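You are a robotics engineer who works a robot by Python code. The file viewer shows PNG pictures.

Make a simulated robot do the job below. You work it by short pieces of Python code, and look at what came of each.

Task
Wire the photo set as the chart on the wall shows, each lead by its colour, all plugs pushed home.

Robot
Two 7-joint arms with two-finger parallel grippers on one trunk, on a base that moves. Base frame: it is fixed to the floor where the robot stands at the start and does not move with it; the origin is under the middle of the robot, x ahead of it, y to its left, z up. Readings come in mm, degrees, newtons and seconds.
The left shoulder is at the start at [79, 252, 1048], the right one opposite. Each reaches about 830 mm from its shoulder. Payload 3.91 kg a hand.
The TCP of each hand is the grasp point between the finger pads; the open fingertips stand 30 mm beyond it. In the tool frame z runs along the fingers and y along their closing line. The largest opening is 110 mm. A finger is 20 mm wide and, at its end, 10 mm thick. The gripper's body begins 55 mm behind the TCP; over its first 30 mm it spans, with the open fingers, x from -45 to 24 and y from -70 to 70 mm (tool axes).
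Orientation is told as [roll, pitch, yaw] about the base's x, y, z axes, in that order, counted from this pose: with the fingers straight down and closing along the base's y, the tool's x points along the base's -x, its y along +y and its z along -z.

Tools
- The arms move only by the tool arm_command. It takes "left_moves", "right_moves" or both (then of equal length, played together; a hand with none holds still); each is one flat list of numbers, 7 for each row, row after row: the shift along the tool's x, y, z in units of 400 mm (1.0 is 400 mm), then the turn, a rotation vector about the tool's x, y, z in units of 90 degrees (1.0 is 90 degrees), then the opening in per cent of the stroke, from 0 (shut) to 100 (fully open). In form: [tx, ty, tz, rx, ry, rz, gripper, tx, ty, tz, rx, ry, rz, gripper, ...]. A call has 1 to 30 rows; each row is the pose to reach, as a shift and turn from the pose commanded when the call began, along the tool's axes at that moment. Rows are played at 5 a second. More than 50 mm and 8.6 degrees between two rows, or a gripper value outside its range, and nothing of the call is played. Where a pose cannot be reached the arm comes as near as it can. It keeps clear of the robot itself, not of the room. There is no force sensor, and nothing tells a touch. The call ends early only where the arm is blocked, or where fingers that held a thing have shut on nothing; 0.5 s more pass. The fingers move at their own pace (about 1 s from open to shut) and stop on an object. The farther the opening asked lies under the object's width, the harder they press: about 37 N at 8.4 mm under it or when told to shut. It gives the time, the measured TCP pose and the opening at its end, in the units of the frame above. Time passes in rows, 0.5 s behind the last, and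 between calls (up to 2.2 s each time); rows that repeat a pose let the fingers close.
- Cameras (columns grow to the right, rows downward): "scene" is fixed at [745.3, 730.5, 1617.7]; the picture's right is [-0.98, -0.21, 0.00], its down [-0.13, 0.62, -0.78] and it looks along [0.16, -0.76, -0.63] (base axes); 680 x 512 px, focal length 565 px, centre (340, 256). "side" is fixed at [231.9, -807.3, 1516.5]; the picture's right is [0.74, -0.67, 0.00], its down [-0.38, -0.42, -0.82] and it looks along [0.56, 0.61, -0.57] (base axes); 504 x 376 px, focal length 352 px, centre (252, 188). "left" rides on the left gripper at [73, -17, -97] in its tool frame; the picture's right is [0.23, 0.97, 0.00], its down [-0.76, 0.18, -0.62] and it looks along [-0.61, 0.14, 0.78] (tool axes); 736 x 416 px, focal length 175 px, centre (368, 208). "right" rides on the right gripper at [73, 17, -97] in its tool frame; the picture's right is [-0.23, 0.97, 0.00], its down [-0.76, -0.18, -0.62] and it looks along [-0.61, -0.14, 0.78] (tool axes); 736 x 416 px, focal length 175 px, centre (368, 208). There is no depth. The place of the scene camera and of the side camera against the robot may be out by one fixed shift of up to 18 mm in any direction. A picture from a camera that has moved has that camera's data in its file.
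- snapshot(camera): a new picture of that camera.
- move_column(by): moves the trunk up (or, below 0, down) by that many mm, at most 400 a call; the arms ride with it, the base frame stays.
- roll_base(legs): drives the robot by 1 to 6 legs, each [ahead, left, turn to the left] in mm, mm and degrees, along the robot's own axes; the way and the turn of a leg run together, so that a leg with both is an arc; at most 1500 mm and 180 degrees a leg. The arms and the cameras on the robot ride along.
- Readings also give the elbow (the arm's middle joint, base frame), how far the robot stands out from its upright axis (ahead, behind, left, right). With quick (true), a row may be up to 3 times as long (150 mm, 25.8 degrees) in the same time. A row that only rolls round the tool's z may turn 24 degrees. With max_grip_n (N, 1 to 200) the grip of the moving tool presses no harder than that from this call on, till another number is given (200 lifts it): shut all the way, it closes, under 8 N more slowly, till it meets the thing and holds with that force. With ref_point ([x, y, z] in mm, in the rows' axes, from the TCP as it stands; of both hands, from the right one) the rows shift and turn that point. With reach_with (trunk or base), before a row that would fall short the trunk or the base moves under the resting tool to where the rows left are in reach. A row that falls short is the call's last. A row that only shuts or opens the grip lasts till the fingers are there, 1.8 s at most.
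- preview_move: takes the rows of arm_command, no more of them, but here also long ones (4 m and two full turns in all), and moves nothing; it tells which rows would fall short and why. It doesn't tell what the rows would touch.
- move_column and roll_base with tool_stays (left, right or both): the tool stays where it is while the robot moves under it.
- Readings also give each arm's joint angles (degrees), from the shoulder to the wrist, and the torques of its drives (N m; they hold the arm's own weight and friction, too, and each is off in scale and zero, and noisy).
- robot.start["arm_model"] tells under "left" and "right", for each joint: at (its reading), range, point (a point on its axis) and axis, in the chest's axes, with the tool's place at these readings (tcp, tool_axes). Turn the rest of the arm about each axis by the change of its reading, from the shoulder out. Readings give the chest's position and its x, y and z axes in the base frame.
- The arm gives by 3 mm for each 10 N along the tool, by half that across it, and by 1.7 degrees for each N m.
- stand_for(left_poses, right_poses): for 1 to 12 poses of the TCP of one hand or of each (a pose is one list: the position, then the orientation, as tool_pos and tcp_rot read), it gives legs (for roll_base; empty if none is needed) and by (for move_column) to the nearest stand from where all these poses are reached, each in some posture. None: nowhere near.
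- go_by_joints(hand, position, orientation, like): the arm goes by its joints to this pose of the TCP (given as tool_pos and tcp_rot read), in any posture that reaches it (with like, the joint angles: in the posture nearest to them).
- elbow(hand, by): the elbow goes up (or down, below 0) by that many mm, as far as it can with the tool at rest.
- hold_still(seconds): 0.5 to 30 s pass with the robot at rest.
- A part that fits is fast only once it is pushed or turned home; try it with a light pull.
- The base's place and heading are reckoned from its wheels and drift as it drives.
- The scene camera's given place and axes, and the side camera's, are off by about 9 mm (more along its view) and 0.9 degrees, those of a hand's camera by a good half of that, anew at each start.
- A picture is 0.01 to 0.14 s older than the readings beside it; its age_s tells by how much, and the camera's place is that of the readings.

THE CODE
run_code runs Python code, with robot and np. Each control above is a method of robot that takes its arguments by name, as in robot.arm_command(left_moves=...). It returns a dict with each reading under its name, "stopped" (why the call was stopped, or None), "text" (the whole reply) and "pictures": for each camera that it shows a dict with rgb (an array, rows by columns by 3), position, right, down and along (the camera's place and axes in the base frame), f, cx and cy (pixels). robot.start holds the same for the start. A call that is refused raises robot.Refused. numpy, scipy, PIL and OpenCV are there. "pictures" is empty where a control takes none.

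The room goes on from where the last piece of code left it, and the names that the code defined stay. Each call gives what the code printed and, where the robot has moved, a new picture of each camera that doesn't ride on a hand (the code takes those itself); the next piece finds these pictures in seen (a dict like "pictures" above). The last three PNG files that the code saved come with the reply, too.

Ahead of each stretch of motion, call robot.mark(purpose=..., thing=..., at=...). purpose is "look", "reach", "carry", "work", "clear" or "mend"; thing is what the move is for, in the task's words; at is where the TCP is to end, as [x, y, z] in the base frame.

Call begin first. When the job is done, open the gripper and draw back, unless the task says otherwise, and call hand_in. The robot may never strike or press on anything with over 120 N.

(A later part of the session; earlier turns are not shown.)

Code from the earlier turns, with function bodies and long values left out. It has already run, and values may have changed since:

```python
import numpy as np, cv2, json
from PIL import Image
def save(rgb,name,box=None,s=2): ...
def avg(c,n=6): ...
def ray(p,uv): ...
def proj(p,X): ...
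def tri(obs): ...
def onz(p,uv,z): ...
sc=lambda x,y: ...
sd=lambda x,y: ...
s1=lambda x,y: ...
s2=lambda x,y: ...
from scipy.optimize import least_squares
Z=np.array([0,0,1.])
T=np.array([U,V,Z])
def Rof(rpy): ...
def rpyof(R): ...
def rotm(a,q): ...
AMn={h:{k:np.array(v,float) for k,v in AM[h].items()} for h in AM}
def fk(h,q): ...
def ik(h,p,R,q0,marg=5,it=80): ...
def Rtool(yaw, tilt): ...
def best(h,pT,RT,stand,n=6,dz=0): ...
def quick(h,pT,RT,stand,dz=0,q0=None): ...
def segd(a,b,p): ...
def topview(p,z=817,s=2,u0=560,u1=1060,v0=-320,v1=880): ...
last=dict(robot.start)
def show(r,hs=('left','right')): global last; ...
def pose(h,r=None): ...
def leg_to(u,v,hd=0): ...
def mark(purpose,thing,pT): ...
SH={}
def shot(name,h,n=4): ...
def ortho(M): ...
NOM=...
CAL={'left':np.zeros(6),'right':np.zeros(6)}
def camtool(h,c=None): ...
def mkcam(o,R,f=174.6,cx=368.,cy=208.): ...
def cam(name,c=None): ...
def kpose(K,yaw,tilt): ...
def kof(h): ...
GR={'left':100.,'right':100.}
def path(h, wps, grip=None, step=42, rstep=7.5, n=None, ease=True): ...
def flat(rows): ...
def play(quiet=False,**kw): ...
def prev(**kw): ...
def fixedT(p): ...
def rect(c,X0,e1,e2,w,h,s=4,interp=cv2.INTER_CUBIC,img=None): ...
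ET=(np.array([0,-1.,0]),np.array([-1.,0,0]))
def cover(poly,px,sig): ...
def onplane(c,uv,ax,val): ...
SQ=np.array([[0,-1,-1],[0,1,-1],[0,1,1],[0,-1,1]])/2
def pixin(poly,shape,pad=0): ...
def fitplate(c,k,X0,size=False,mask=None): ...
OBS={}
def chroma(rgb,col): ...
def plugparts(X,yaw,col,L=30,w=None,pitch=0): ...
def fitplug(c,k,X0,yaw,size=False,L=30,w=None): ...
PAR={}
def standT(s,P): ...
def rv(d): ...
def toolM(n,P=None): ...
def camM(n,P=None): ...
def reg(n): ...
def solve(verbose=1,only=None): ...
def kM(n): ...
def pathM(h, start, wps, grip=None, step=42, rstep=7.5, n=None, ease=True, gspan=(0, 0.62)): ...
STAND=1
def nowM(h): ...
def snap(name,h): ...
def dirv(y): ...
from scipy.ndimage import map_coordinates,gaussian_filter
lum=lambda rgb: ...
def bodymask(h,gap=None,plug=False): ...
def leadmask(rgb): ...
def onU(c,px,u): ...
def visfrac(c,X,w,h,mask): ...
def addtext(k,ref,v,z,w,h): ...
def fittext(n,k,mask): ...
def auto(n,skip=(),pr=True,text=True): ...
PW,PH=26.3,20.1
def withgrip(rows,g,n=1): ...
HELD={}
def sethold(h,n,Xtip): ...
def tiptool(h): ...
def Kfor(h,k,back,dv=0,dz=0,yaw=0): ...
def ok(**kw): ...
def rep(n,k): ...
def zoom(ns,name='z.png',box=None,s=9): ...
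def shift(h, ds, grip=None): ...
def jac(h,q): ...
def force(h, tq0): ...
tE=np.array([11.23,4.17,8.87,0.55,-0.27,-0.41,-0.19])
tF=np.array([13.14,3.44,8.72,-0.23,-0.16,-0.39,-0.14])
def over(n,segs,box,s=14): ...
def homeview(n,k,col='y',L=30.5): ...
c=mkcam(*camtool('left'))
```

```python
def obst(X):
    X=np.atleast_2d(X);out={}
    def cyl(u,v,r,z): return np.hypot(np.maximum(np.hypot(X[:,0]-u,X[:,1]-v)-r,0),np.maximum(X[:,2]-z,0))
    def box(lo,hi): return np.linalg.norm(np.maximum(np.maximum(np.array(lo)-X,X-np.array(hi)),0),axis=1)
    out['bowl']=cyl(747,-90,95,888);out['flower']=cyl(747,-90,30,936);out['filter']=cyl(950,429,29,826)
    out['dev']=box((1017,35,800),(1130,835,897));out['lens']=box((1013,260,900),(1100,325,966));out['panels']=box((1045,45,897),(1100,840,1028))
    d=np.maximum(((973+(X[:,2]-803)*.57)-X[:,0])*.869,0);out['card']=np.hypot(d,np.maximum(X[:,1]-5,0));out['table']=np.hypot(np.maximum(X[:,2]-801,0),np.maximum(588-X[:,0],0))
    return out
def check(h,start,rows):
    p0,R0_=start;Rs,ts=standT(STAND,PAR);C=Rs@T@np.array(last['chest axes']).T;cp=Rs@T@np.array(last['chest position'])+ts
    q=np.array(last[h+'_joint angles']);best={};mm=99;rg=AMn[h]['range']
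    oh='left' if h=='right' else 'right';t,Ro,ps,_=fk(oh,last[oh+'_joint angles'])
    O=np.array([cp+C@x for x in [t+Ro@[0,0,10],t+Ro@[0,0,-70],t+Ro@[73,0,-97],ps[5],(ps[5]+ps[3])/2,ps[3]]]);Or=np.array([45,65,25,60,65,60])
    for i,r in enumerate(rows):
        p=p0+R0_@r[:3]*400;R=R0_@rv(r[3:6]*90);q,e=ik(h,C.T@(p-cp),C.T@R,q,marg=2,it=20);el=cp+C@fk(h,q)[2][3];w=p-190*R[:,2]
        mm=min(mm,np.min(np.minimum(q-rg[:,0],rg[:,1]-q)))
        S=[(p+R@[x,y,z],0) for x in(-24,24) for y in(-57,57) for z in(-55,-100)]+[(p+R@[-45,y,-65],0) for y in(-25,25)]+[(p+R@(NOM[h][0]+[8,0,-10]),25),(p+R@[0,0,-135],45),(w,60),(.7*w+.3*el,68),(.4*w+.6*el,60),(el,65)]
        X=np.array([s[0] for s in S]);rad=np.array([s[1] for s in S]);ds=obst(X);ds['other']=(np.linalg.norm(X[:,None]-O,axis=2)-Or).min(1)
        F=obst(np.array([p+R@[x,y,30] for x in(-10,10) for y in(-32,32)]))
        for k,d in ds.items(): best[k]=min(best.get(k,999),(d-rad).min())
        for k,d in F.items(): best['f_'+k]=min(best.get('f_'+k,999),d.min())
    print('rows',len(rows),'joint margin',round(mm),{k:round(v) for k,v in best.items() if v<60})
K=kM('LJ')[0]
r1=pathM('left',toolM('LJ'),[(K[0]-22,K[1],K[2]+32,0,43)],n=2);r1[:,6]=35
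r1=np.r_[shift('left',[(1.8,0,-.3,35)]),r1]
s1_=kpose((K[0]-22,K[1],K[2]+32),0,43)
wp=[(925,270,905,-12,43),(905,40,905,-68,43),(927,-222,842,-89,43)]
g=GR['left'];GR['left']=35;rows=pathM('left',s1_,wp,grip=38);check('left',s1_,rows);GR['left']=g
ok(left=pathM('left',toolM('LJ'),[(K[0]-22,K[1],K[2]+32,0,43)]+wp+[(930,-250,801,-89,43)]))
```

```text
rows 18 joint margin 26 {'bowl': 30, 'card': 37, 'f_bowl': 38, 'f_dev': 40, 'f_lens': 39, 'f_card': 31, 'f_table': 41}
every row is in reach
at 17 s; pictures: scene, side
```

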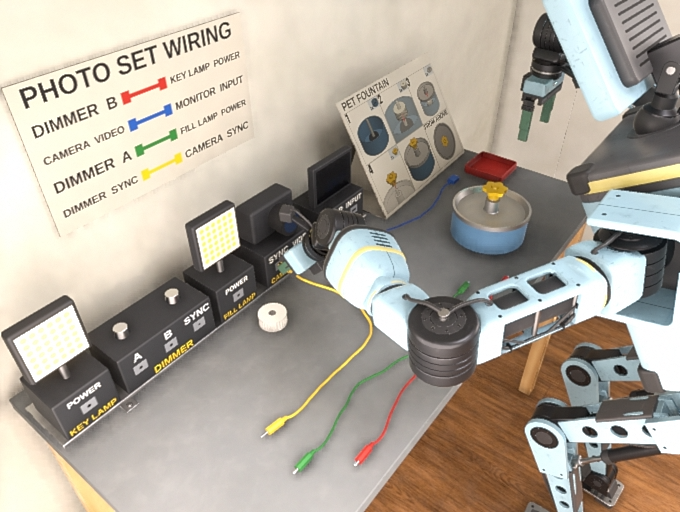

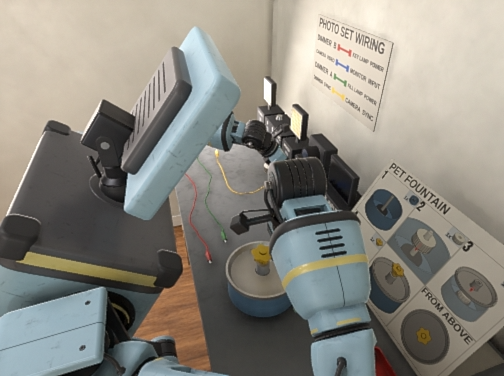

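```python
def release(h,thing,g=32,d=(-22,0,32)):
    p,R=nowM(h);mark('clear',thing,p+d)
    return play(**{h:shift(h,[(0,0,0,g),(d[0]*.35,0,d[2]*.35,g),(*d,g)])})
release('left','yellow lead plug in CAMERA SYNC')
p=snap('LK','left');save(p['rgb'],'lk.png',box=(200,60,560,280),s=3)
mark('reach','blue lead, right plug',kpose((930,-250,801),-89,43)[0])
wp=[(925,270,905,-12,43),(910,40,905,-72,43),(928,-226,835,-89,43)]
rows=pathM('left',nowM('left'),wp,grip=36);check('left',nowM('left'),rows)
r=play(left=rows)
p=snap('LL','left');save(p['rgb'],'left.png')
c=camM('LL');print(fitplug(c,'blueR',PAR['lm','blueR'],-89,size=True),kM('LL'))
save(rect(c,PAR['lm','blueR'],dirv(-90),dirv(180),80,40,14),'pl.png',s=1)
```

```text
t 18.0 stopped None base [267.7, -223.3, -26.7] chest [323.0, -253.7, 1059.1]
left tcpT [957.4 331.9 904.5] yaw -0.0 tilt 43.0 roll 0.1 gap 35.1 q [112.4, 72.2, -77.7, 104.5, -118.5, 57.3, 39.7] tq [12.42, 2.77, 9.15, -0.36, -0.15, -0.46, -0.21] elbow [ 556.   474.3 1029.7]
 K [970.6 331.8 875.7]
LK cam in tool [73.0, -18.26, -97.03] [-0.6056, 0.1394, 0.7834]
rows 18 joint margin 27 {'bowl': 29, 'card': 33, 'f_bowl': 42, 'f_dev': 44, 'f_lens': 42, 'f_card': 27, 'f_table': 34}
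t 22.1 stopped None base [267.7, -223.3, -26.7] chest [322.8, -254.0, 1060.3]
left tcpT [ 928.9 -215.7  863.1] yaw -89.4 tilt 43.0 roll 0.3 gap 37.8 q [111.8, 5.6, -79.6, 66.5, -80.4, 57.2, -35.5] tq [19.58, -0.06, 7.72, 1.93, 0.41, -0.62, -0.11] elbow [747.3 168.  989.2]
 K [ 928.9 -228.9  834.3]
LL cam in tool [72.54, -17.45, -98.2] [-0.6064, 0.1434, 0.7821]
(array([ 929.2, -254.8,  806.8]), array([366. , 174.3]), np.float64(-89.6341597407745), np.float64(3.1038394418333493), array([ 1.2, 29. , 20.2])) (array([ 930.3, -228.8,  834.3]), np.float64(-89.18319716725902), np.float64(43.00069643733622))
at 22 s; pictures: scene, side, lk.png, left.png, pl.png
```

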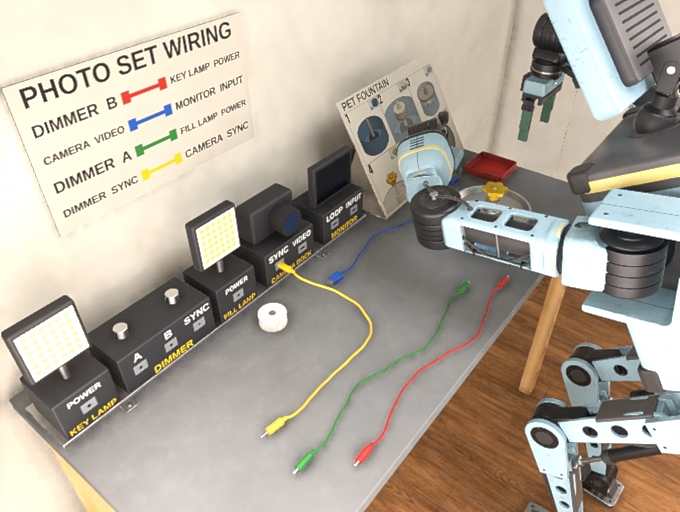

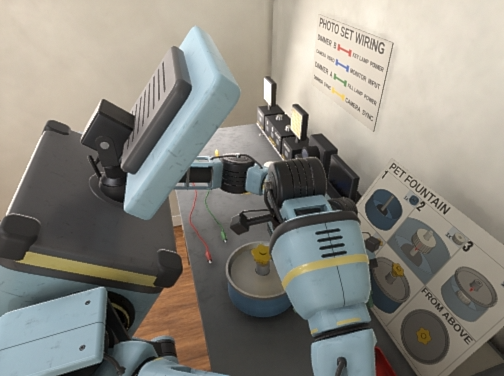

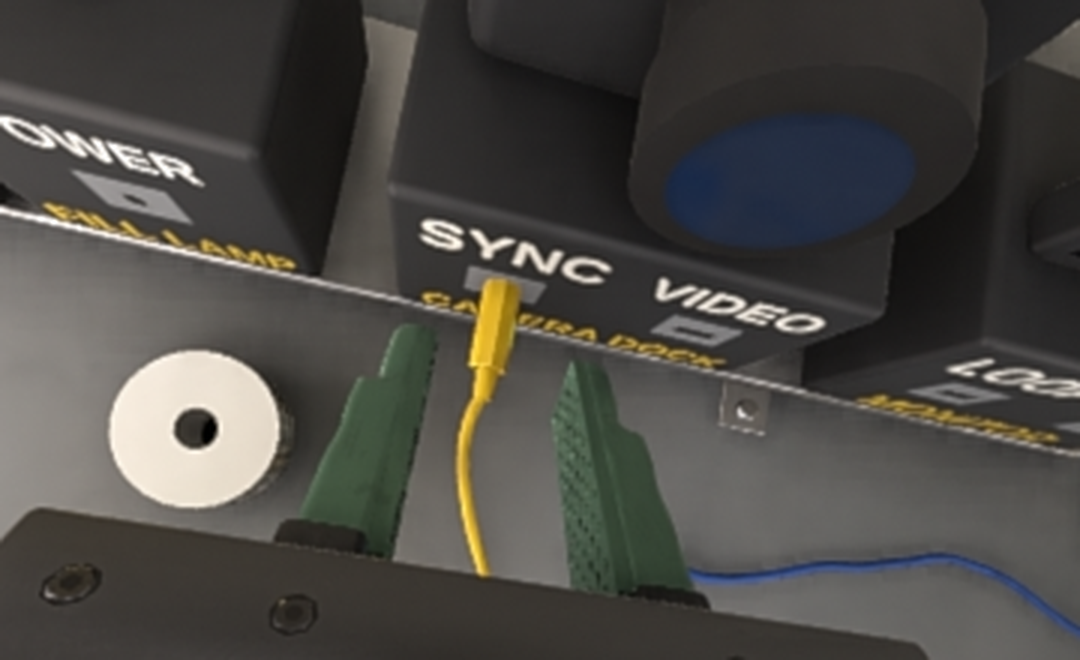

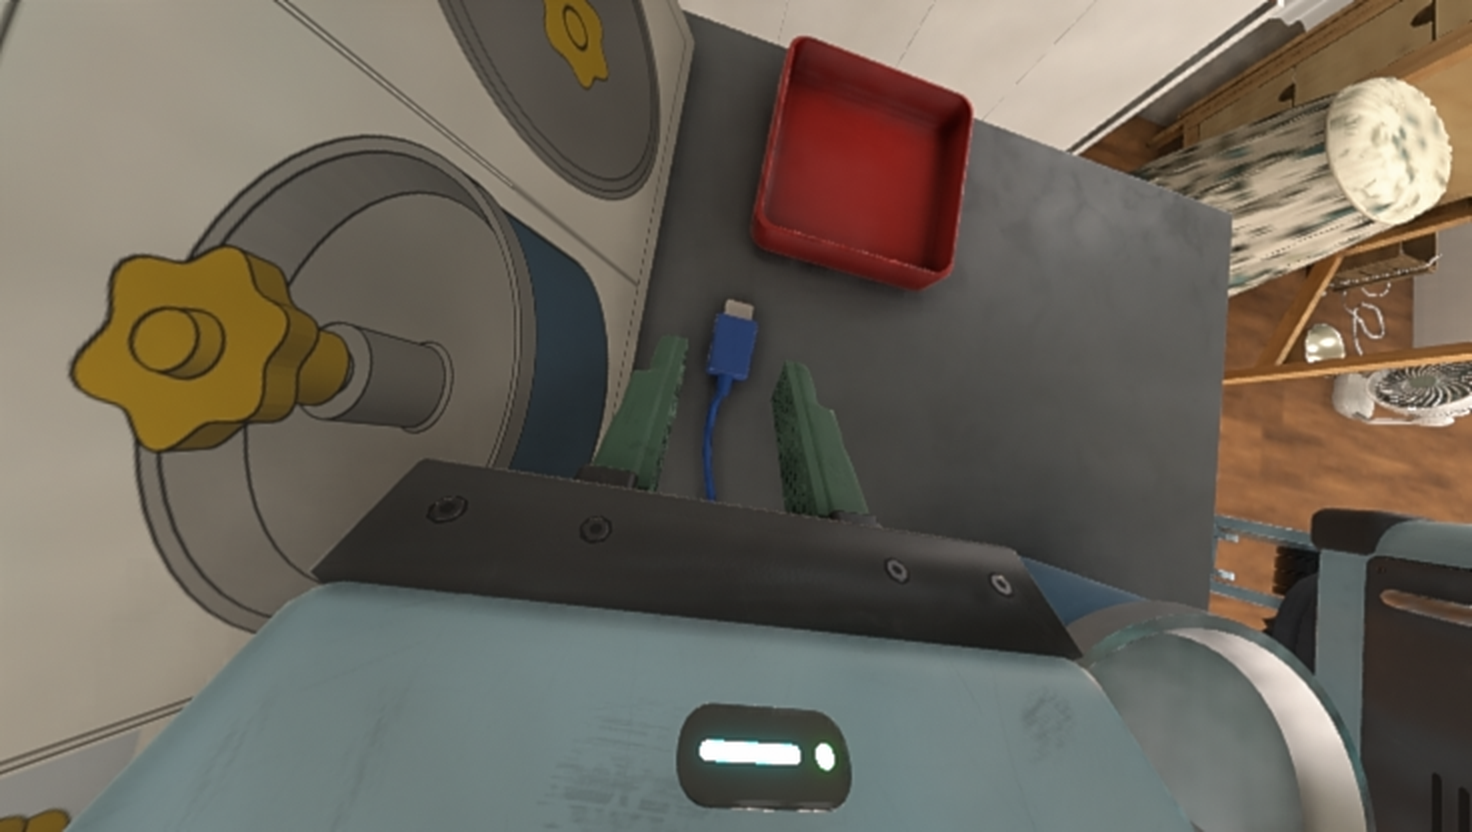

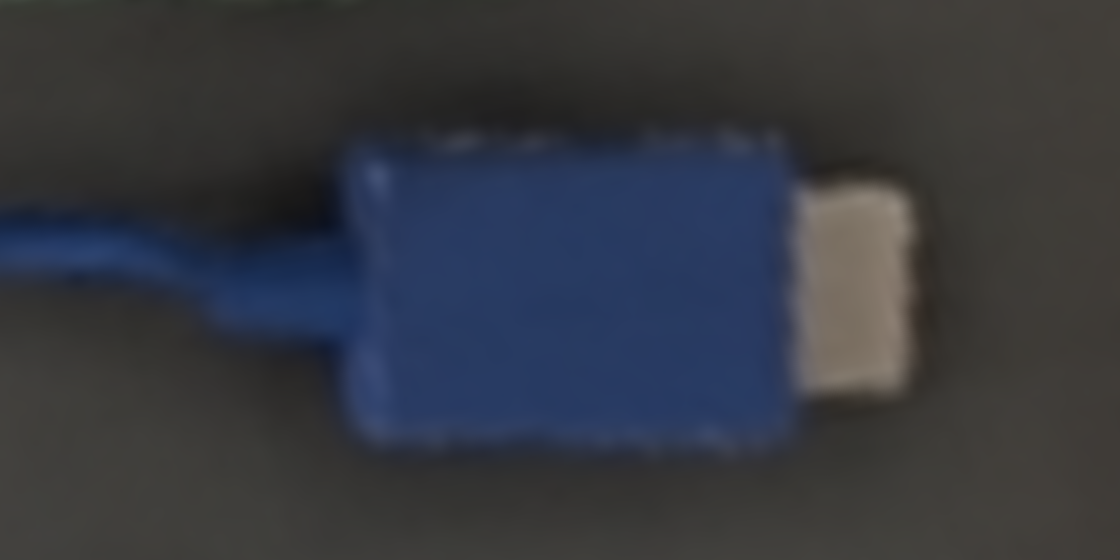

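```python
auto('LK',skip=['csync'],pr=False)
X,uv,yaw,e,ex=fitplug(c,'blueR',PAR['lm','blueR'],-89,size=True);OBS['LL','blueR']=(uv,.3)
OBS['LL','tcorner']=(np.array([1233/2,213/2]),.7)
for n,uv in(('S0',sc(1112,353)),('D0',sd(1277,1242)),('RA',(716/2,507/2)),('LL',(576/2,27/2))): OBS[n,'cflower']=(np.array(uv),.5)
solve(0);print(kM('LL'),PAR['lm','blueR'],PAR['g',0])
Kg=PAR['lm','blueR']-5*dirv(-89.6)
rows=pathM('left',toolM('LL'),[(Kg[0],Kg[1],801.8,-89.6,43)],n=4)
r=play(left=withgrip(rows,0))
p=snap('LM','left');save(p['rgb'],'left.png');print(kM('LM'))
save(np.vstack([rect(camM(n),PAR['lm','blueR'],dirv(-90),dirv(180),80,40,14) for n in('LL','LM')]),'pl.png',s=1)
```

```text
rms 0.43 bad []
('st', 1) [0.0, 0.0, 0.17] +- [0.01, 0.01, 0.08]
('sh', 'LL') [0.31, 0.09, -0.21, 0.04, -0.08, -0.01] +- [0.67, 0.66, 0.68, 0.14, 0.14, 0.13]
(array([ 930.6, -228.7,  834.1]), np.float64(-89.21214184742267), np.float64(42.96129089044376)) [ 929.5 -254.6  806.9] [1016.9  849.6 1017.   806.9]
t 23.6 stopped None base [267.7, -223.3, -26.7] chest [322.8, -254.1, 1060.3]
left tcpT [ 926.7 -234.5  832.4] yaw -89.2 tilt 42.6 roll -0.1 gap 20.1 q [109.3, 2.4, -81.1, 62.9, -82.0, 54.7, -36.9] tq [19.87, -0.88, 7.42, 1.98, 0.47, -0.57, -0.1] elbow [745.1 144.1 975. ]
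 K [ 926.9 -247.5  803.5]
LM cam in tool [71.51, -17.4, -97.51] [-0.6051, 0.1421, 0.7834]
(array([ 928.2, -247.4,  803.5]), np.float64(-89.05993172437324), np.float64(42.600043480228265))
at 24 s; pictures: scene, side, left.png, pl.png
```

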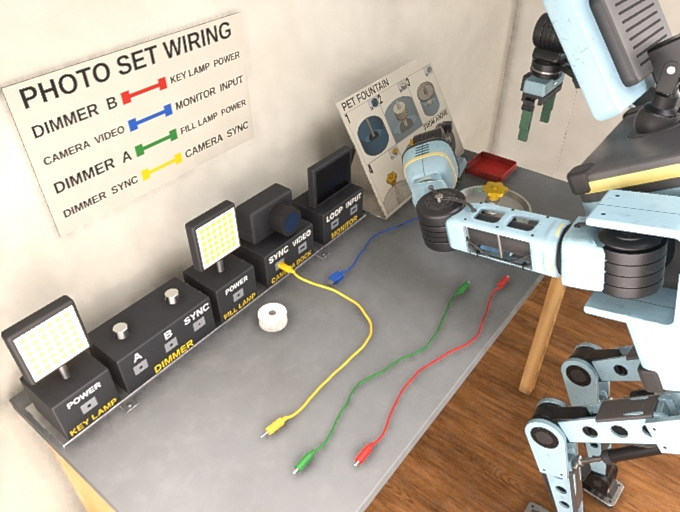

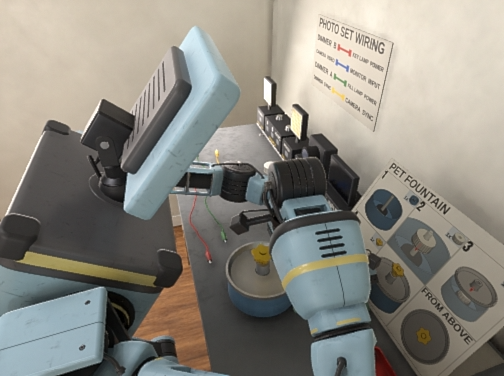

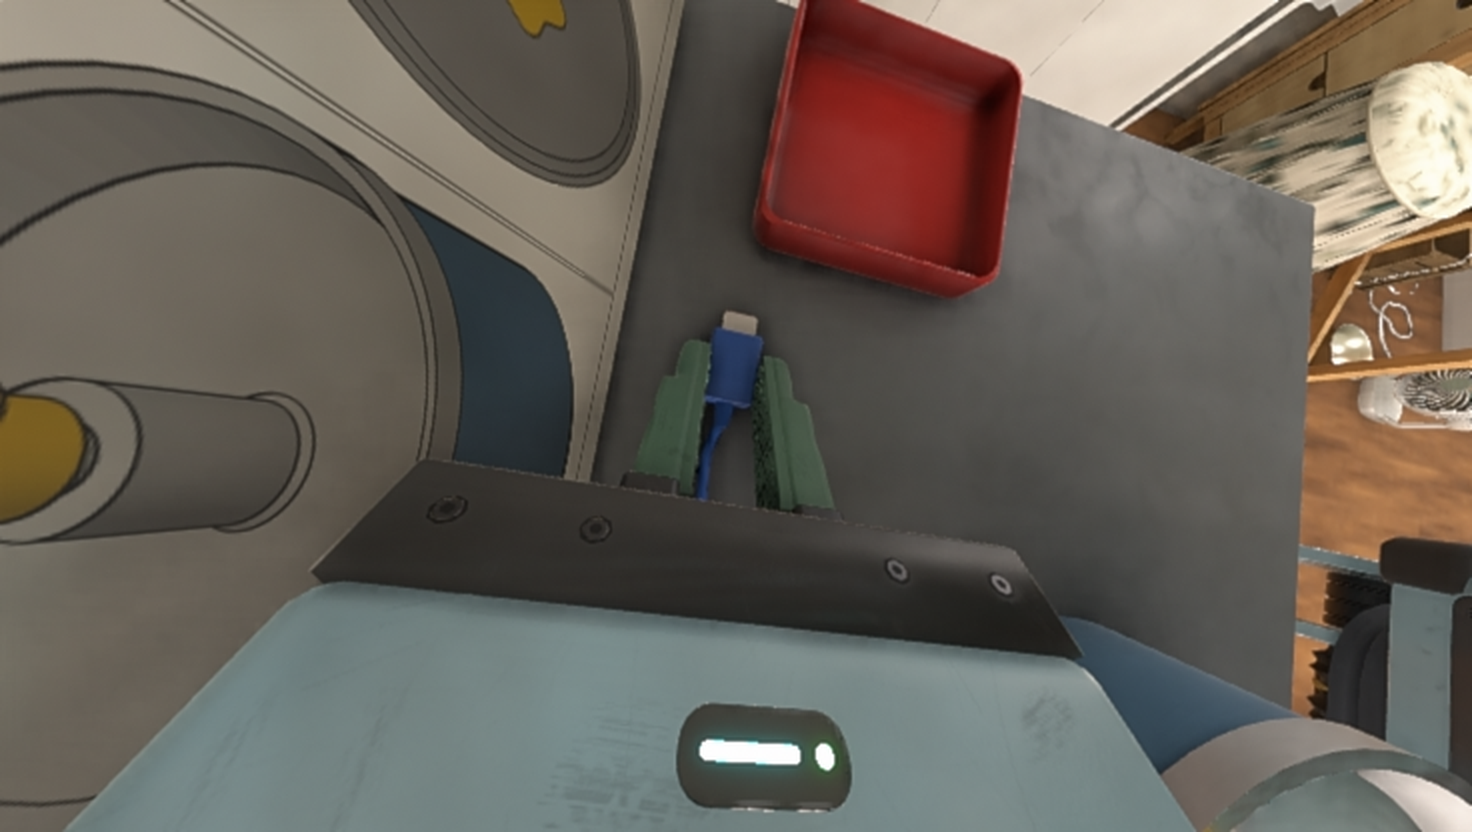

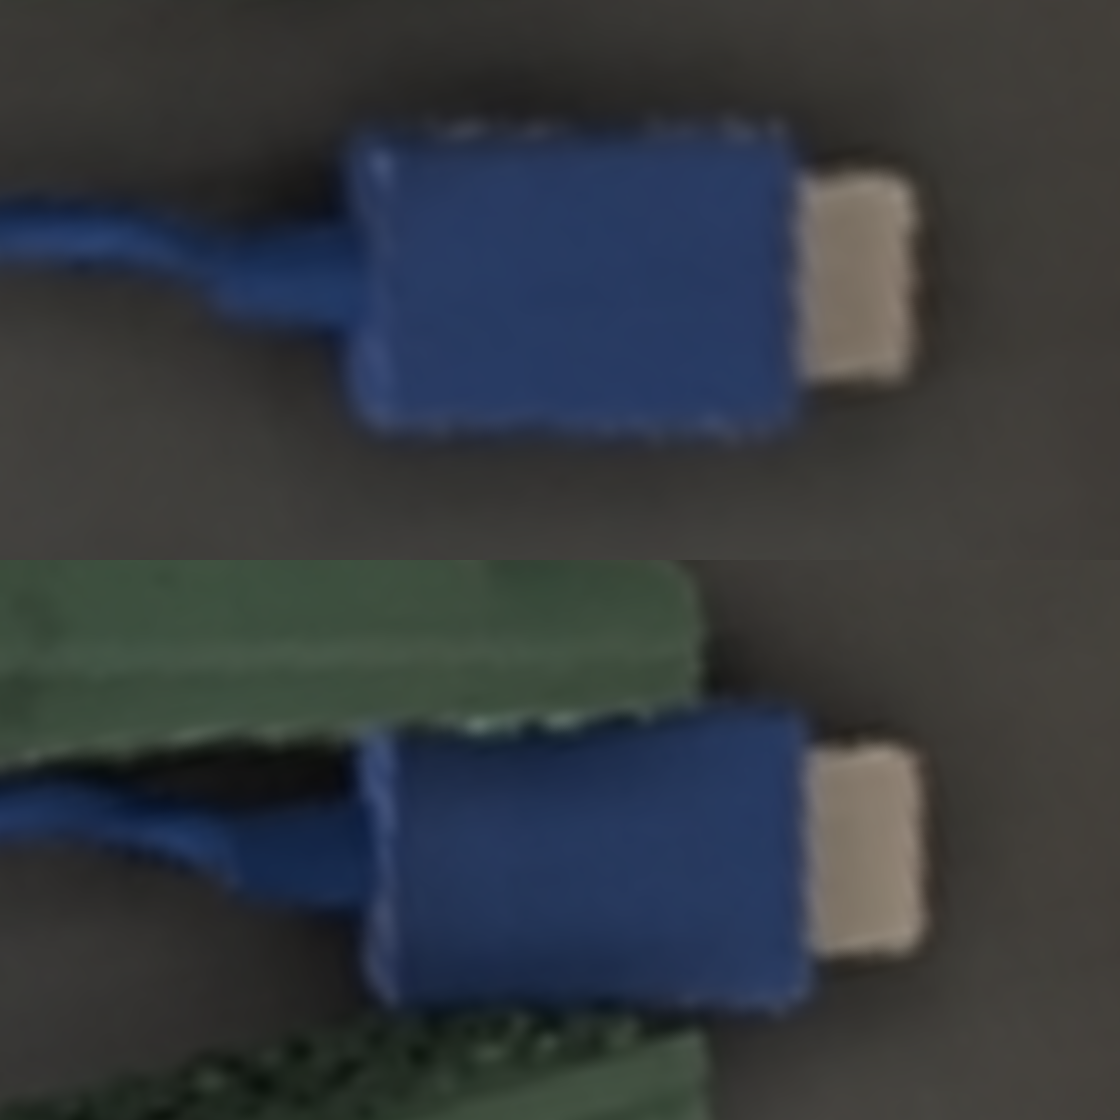

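```python
def cit(p): return p['tR'].T@(T@p['position']-p.get('tp0',p['tp']))
CM={h:np.mean([cit(p) for p in SH.values() if p['h']=='left'],0)*[1,(1 if h=='left' else -1),1] for h in CAL};print(np.round(CM['left'],2).tolist(),np.std([cit(p) for p in SH.values() if p['h']=='left'],0))
def fuse(p):
    p.setdefault('tp0',p['tp'].copy());p['tp']=p['tp0']+0.45*p['tR']@(cit(p)-CM[p['h']])
for p in SH.values(): fuse(p)
def snap(name,h):
    p=shot(name,h);p['stand']=STAND;fuse(p);reg(name);return p
def camwith(n,d):
    P=dict(PAR);P['sh',n]=d;return camM(n,P)
def planeX(c,px,X0,nrm):
    d=c['along']+np.outer((px[:,0]-c['cx'])/c['f'],c['right'])+np.outer((px[:,1]-c['cy'])/c['f'],c['down'])
    return c['position']+d*(((X0-c['position'])@nrm)/(d@nrm))[:,None]
solve(1)
c0=camM('LL');hp=lambda g,s:gaussian_filter(g,s)-gaussian_filter(g,4*s)
ijc=pixin(np.array([(10,10),(335,10),(285,225),(10,225)],float),(416,736))[::2];ijt=pixin(np.array([(520,60),(650,108),(645,300),(530,260)],float),(416,736))[::2]
A_,B_,C_=np.array([972.5,2.6,805.]),np.array([1121.6,7.6,1064.3]),PAR['lm','cflower']
x=np.zeros(9)
for sg in(2,.8):
    g0=hp(np.log(lum(SH['LL']['rgb'])+10),sg);g1=hp(np.log(lum(SH['LM']['rgb'])+10),sg)
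    def f(x):
        c=camwith('LM',x[:6]);a,b,d=A_+[x[6],0,0],B_+[x[7],0,0],C_+[x[8],0,0];out=[]
        for ij,X0,nr in((ijc,a,np.cross(b-a,d-a)),(ijt,np.array([0,0,801.]),Z)):
            q=proj(c0,planeX(c,ij+.5,X0,nr))-.5;out.append((map_coordinates(g0,[q[:,1],q[:,0]],order=1,mode='nearest')-g1[ij[:,1],ij[:,0]])/.1)
        return np.r_[np.concatenate(out),x[:3]/1,x[3:6]/.2,x[6:]/2]
    s=least_squares(f,x,diff_step=None);x=s.x;print(np.round(x,2).tolist(),s.cost)
print(PAR['sh','LL'],kM('LL'),kM('LM'))
```

```text
[72.77, -17.55, -97.02] [0.8 0.6 0.8]
rms 0.42 bad []
('st', 1) [0.0, 0.0, 0.19] +- [0.01, 0.01, 0.08]
('cal', 'left') [0.65, 1.63, 2.25, 0.39, 0.08, -0.28] +- [0.44, 0.2, 0.65, 0.07, 0.1, 0.07]
('cal', 'right') [5.84, -1.34, 4.88, 0.22, -0.14, -0.43] +- [0.55, 0.45, 0.64, 0.13, 0.17, 0.12]
('g', 0) [1017.12, 849.64, 1017.19, 807.02] +- [0.4, 0.81, 0.41, 0.79]
('fg', 0) [-0.52, 0.84, -0.13] +- [0.11, 0.21, 0.28]
('sh', 'LM') [0.0, 0.0, 0.0, 0.0, 0.0, 0.0] +- [0.8, 0.8, 0.8, 0.15, 0.15, 0.15]
[0.44, -0.3, -0.64, -0.44, -0.29, -0.23, -1.01, -1.85, 1.02] 2984.0396347257733
[0.18, -0.18, -0.28, -0.15, -0.13, -0.17, -2.36, -2.54, 0.97] 2581.38061605653
[ 0.3 -0.1 -0.2  0.  -0.1 -0. ] (array([ 930.6, -228.4,  834.5]), np.float64(-89.18884676524584), np.float64(42.97199389744167)) (array([ 928.3, -246.8,  803.3]), np.float64(-89.04002907417885), np.float64(42.600043480228265))
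at 24 s; pictures: none, as the robot has not moved
```

```python
SH['LM']['tp']=SH['LM']['tp']+[0.1,-0.1,-0.3]
sethold('left','LM',onz(camM('LM'),proj(camwith('LM',np.r_[SH['LM']['tp0']-SH['LM']['tp'],0,0,0]),np.array([929.5,-254.6,806.9])+25*dirv(-90)+.7*dirv(180)),807));HELD['left']=(*HELD['left'],-0.2)
print(tiptool('left'))
w=Kfor('left','input',-9,yaw=-.7);mark('carry','blue lead plug to MONITOR INPUT',kpose(w[:3],*w[3:])[0])
w=Kfor('left','input',12,yaw=-.7);K=kM('LM')[0]
rows=pathM('left',toolM('LM'),[(K[0],K[1]+15,840,-88,42.6),(915,-90,895,-60,42.6),(925,45,875,-12,42.6),w]);check('left',toolM('LM'),rows)
if ok(left=rows): print('ok')
```

```text
(array([16.2,  0.1, 48.9]), np.float64(42.600043480228265))
rows 15 joint margin 25 {'bowl': 41, 'flower': 56, 'card': 26, 'f_bowl': 47, 'f_dev': 29, 'f_card': 20, 'f_table': 21}
every row is in reach
ok
at 24 s; pictures: scene, side
```

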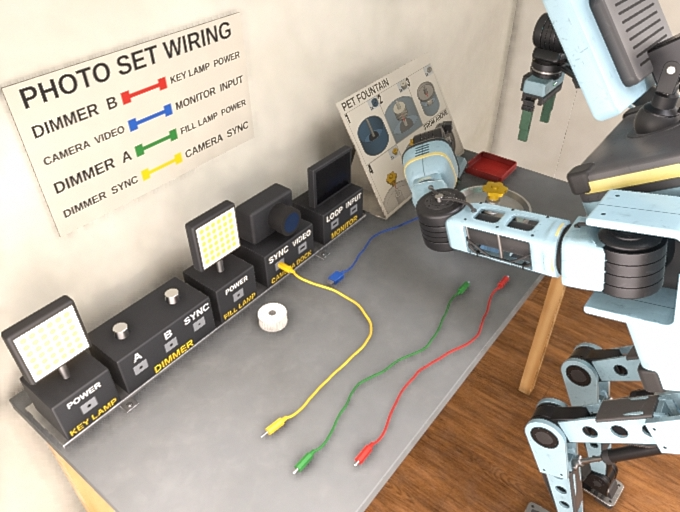

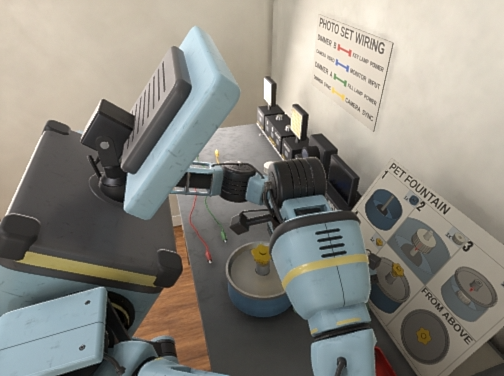

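```python
def soften(rows):
    # a gentler last step
    return np.r_[rows[:-1],[rows[-2]*.25+rows[-1]*.75],rows[-1:]]
def loc(n,skip=(),pr=False):
    only=lambda k:k==('sh',n) or (k==('st',SH[n]['stand']) and k[1]>1) or (k[0]=='sh' and SH[k[1]]['stand']==SH[n]['stand']>1)
    auto(n,skip=skip,pr=pr);solve(0,only)
DONE=['csync']
r=play(left=soften(rows))
p=snap('LN','left');loc('LN',DONE,True);rep('LN','input');save(p['rgb'],'left.png');zoom(['LM','LN'],s=11)
```

```text
t 27.3 stopped None base [267.7, -223.3, -26.7] chest [324.5, -253.3, 1059.2]
left tcpT [961.8  76.1 871.8] yaw -1.1 tilt 42.4 roll 0.3 gap 20.1 q [117.0, 40.4, -88.7, 108.8, -135.5, 74.3, 74.2] tq [16.34, 1.67, 8.31, -0.13, -0.65, -0.27, -0.17] elbow [ 696.4  355.4 1018. ]
 K [974.6  75.7 842.9]
LN cam in tool [72.19, -17.94, -97.52] [-0.6081, 0.1424, 0.781]
LN [('input', [0.4, -0.7], 8), ('loop', [0.5, -0.8], 8), ('video', [1.1, -0.6], 11), ('tINPUT', [0.3, -0.6], 0.22), ('tLOOP', [0.5, -0.6], 0.2), ('tMON', [0.6, -1.5], 0.66), ('tTOR', [0.4, -1.0], 0.65), ('tDOCK', [1.5, -1.6], 0.9), ('tCAM', [1.7, -0.2], 0.84)]
rms 0.36 bad []
('sh', 'LN') [0.15, -0.3, 0.34, -0.09, -0.03, -0.04] +- [0.12, 0.09, 0.23, 0.07, 0.13, 0.06]
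LN tip - socket [-10.19, 0.14, -2.71] yaw -0.92 pitch -0.17 roll 0.38
at 27 s; pictures: scene, side, left.png, z.png
```

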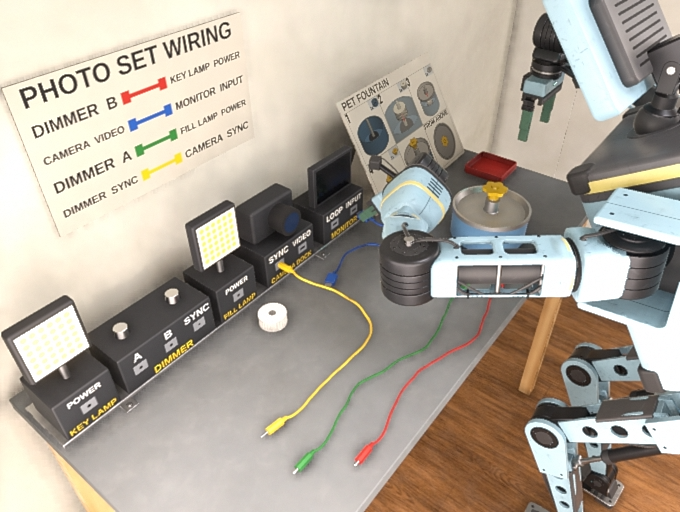

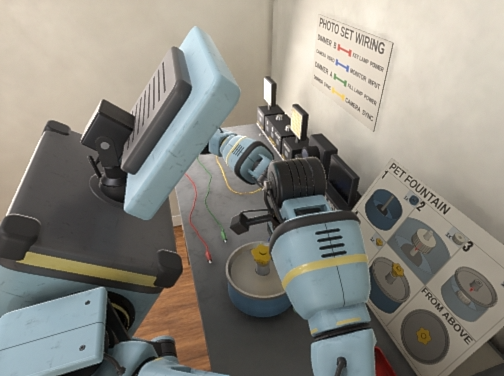

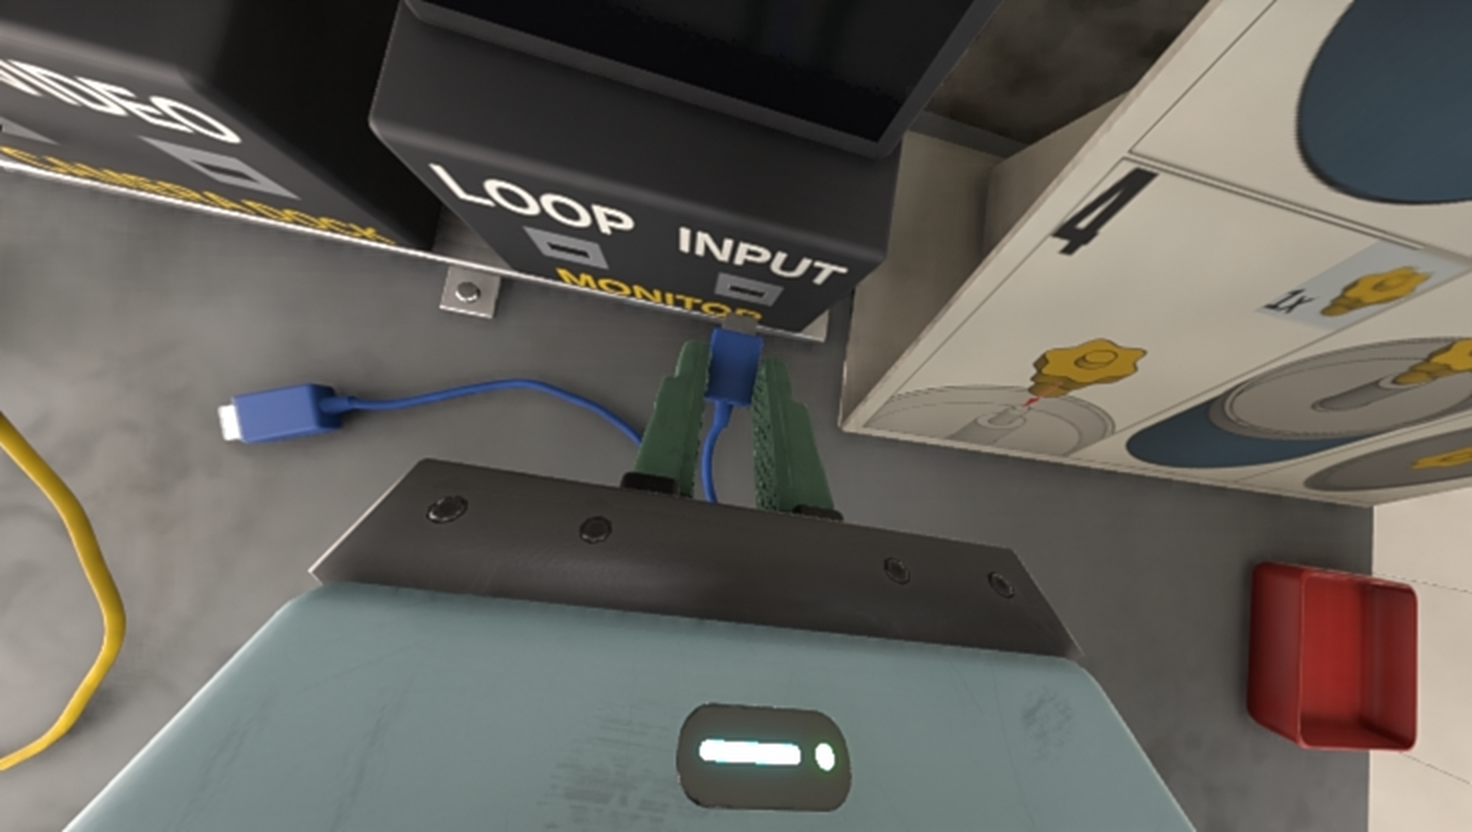

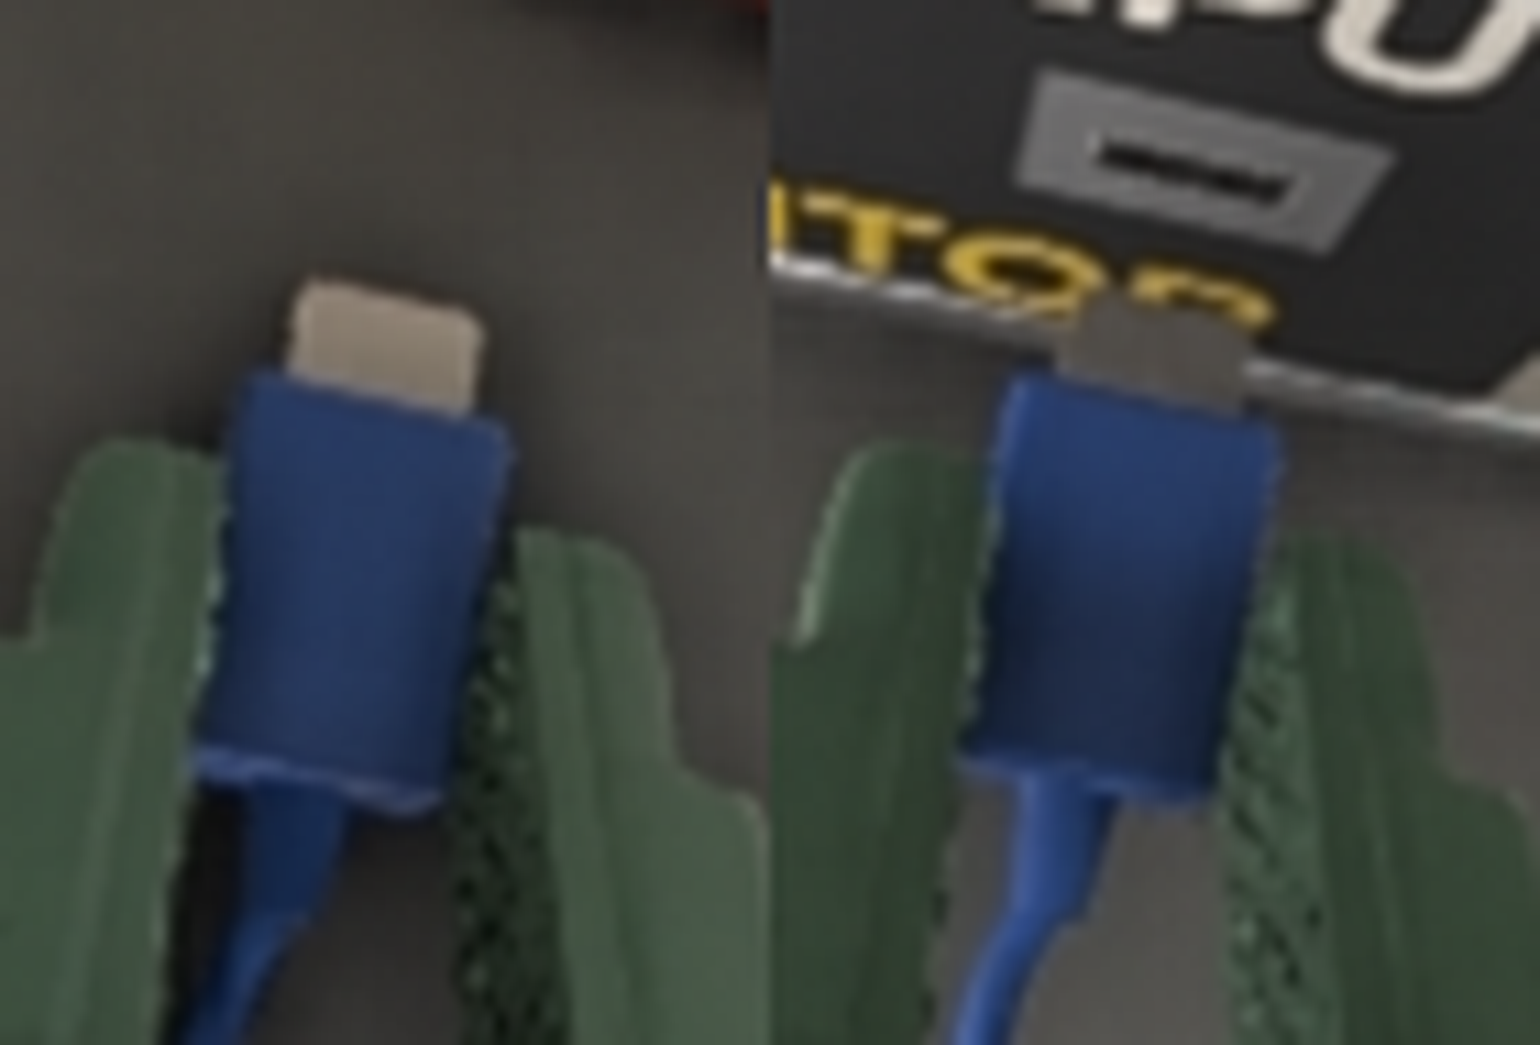

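```python
rows=pathM('left',toolM('LN'),[Kfor('left','input',2.5,yaw=-.7)],n=2)
r=play(left=rows);tq0=np.array(last['left_joint torques'])
p=snap('LO','left');loc('LO',DONE);rep('LO','input');zoom(['LN','LO'],s=11)
def fixview(name,X,half=30,s=14,segs=()):
    c=camM('S0' if name=='scene' else 'D0');rgb=avg(name)['rgb'];q=proj(c,X).round().astype(int);box=(q[0]-half,q[1]-half,q[0]+half,q[1]+half)
    im=Image.fromarray(rgb.astype(np.uint8)).crop(box);im=np.array(im.resize((im.width*s,im.height*s),Image.LANCZOS))
    for S in segs: cv2.polylines(im,[((proj(c,np.array(S))-box[:2])*s-.5).round().astype(np.int32)],True,(255,0,255),1,cv2.LINE_AA)
    return im
tp,R=toolM('LO');tip=tp+R@tiptool('left')[0];b=plugparts(tip-[24.5,0,0],0,'b',30,20)[0]
save(fixview('scene',tip,segs=[tip+SQ*[0,14,4.5],b[[0,1,3,2]]]),'sv.png',s=1)
```

```text
t 30.3 stopped None base [267.7, -223.3, -26.7] chest [324.5, -253.3, 1059.3]
left tcpT [968.6  75.7 874.8] yaw -1.1 tilt 42.9 roll 0.0 gap 20.1 q [118.2, 39.7, -89.8, 107.1, -135.2, 73.4, 73.9] tq [17.19, 0.57, 8.31, 0.09, -0.47, -0.19, -0.15] elbow [ 698.5  349.7 1025. ]
 K [981.6  75.5 846. ]
LO cam in tool [72.11, -17.13, -95.16] [-0.6092, 0.1403, 0.7804]
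rms 0.57 bad []
('sh', 'LO') [0.24, -0.37, 0.33, -0.08, -0.04, -0.01] +- [0.12, 0.08, 0.23, 0.07, 0.13, 0.06]
LO tip - socket [-2.43, -0.51, -0.11] yaw -0.92 pitch 0.35 roll 0.08
at 31 s; pictures: scene, side, z.png, sv.png
```

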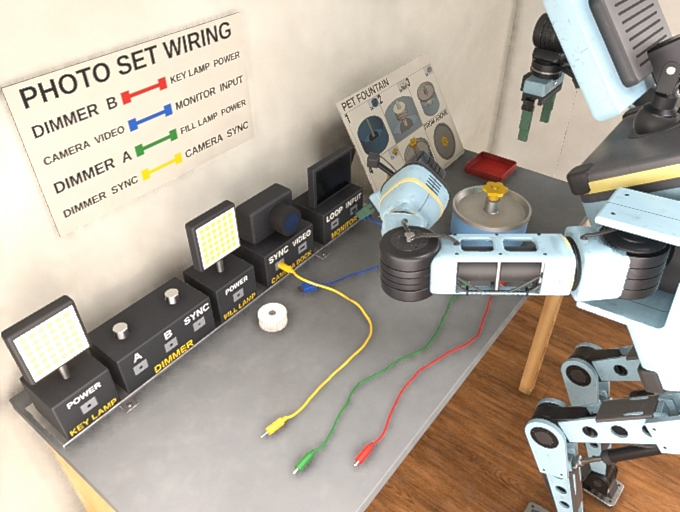

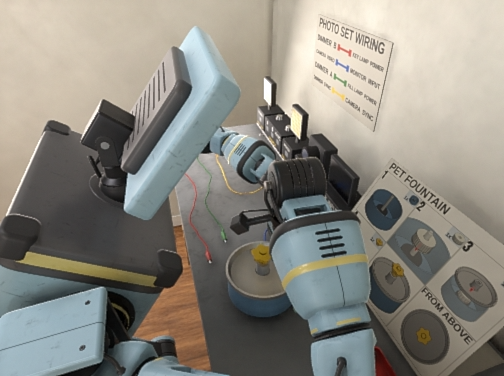

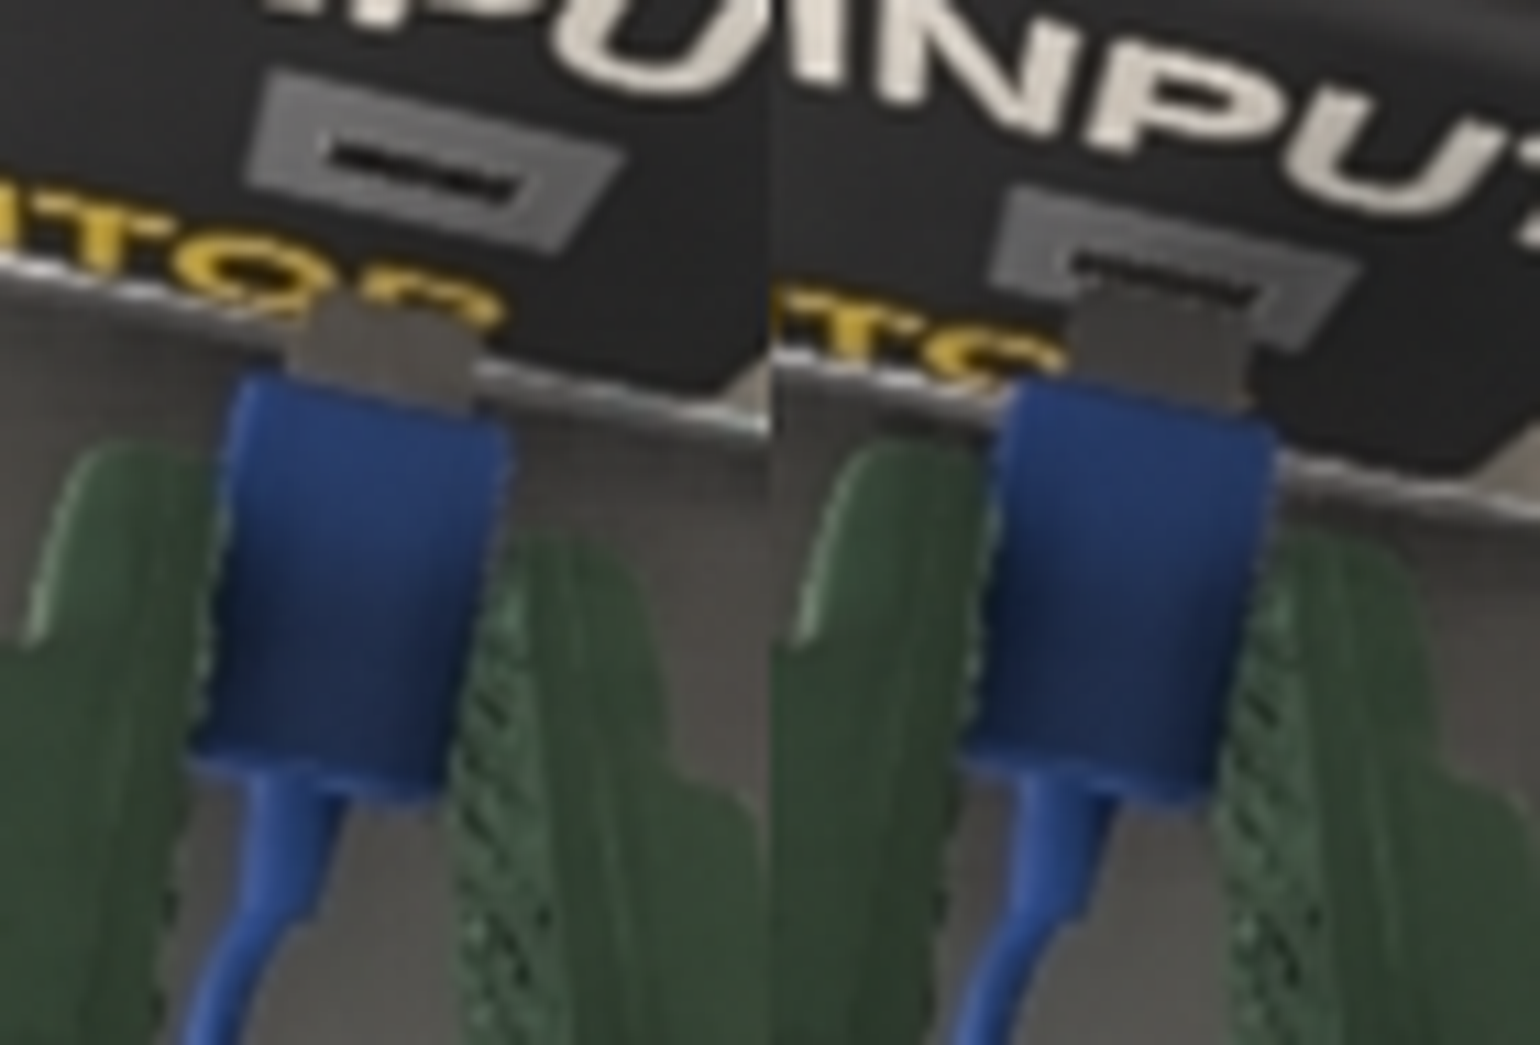

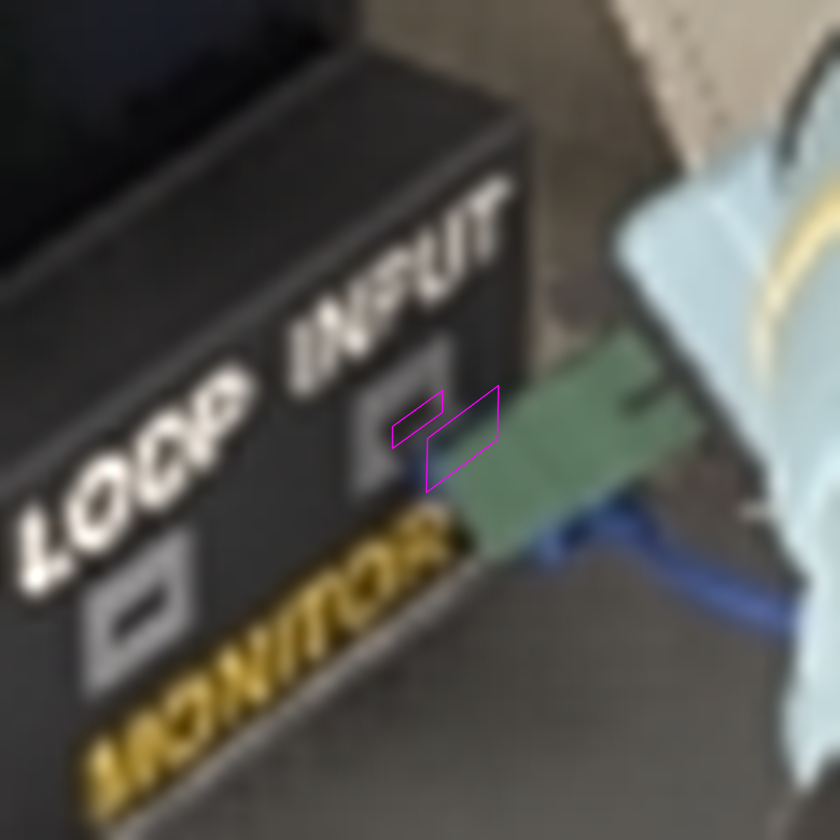

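```python
w=Kfor('left','input',-9.5,yaw=-.7);mark('work','blue lead plug into MONITOR INPUT',kpose(w[:3],*w[3:])[0])
r=play(left=shift('left',[(1.5,.7,.1),(4,.7,.1),(7,.7,.1)]))
force('left',tq0)
p=snap('LP','left');loc('LP',DONE+['input']);rep('LP','input');zoom(['LO','LP'],s=11)
```

```text
t 31.9 stopped None base [267.6, -223.3, -26.7] chest [323.1, -252.1, 1059.7]
left tcpT [974.7  75.9 875.5] yaw -1.1 tilt 42.6 roll -0.1 gap 20.1 q [118.2, 39.2, -89.6, 105.8, -134.9, 73.0, 73.1] tq [17.27, 0.57, 8.65, -1.36, -0.9, -0.5, -0.1] elbow [ 699.8  349.  1025.3]
 K [987.7  75.6 846.6]
force [ 5.3 -0.7 -1.5] res [-0.11, -0.05, 0.21, -0.21, 0.12, 0.02, 0.05]
LP cam in tool [70.58, -16.94, -97.0] [-0.6027, 0.1422, 0.7852]
rms 0.29 bad []
('sh', 'LP') [-0.14, -0.02, 0.28, -0.04, -0.03, 0.02] +- [0.13, 0.09, 0.27, 0.07, 0.14, 0.06]
LP tip - socket [2.15, -0.03, 0.43] yaw -0.92 pitch 0.03 roll -0.03
at 32 s; pictures: scene, side, z.png
```

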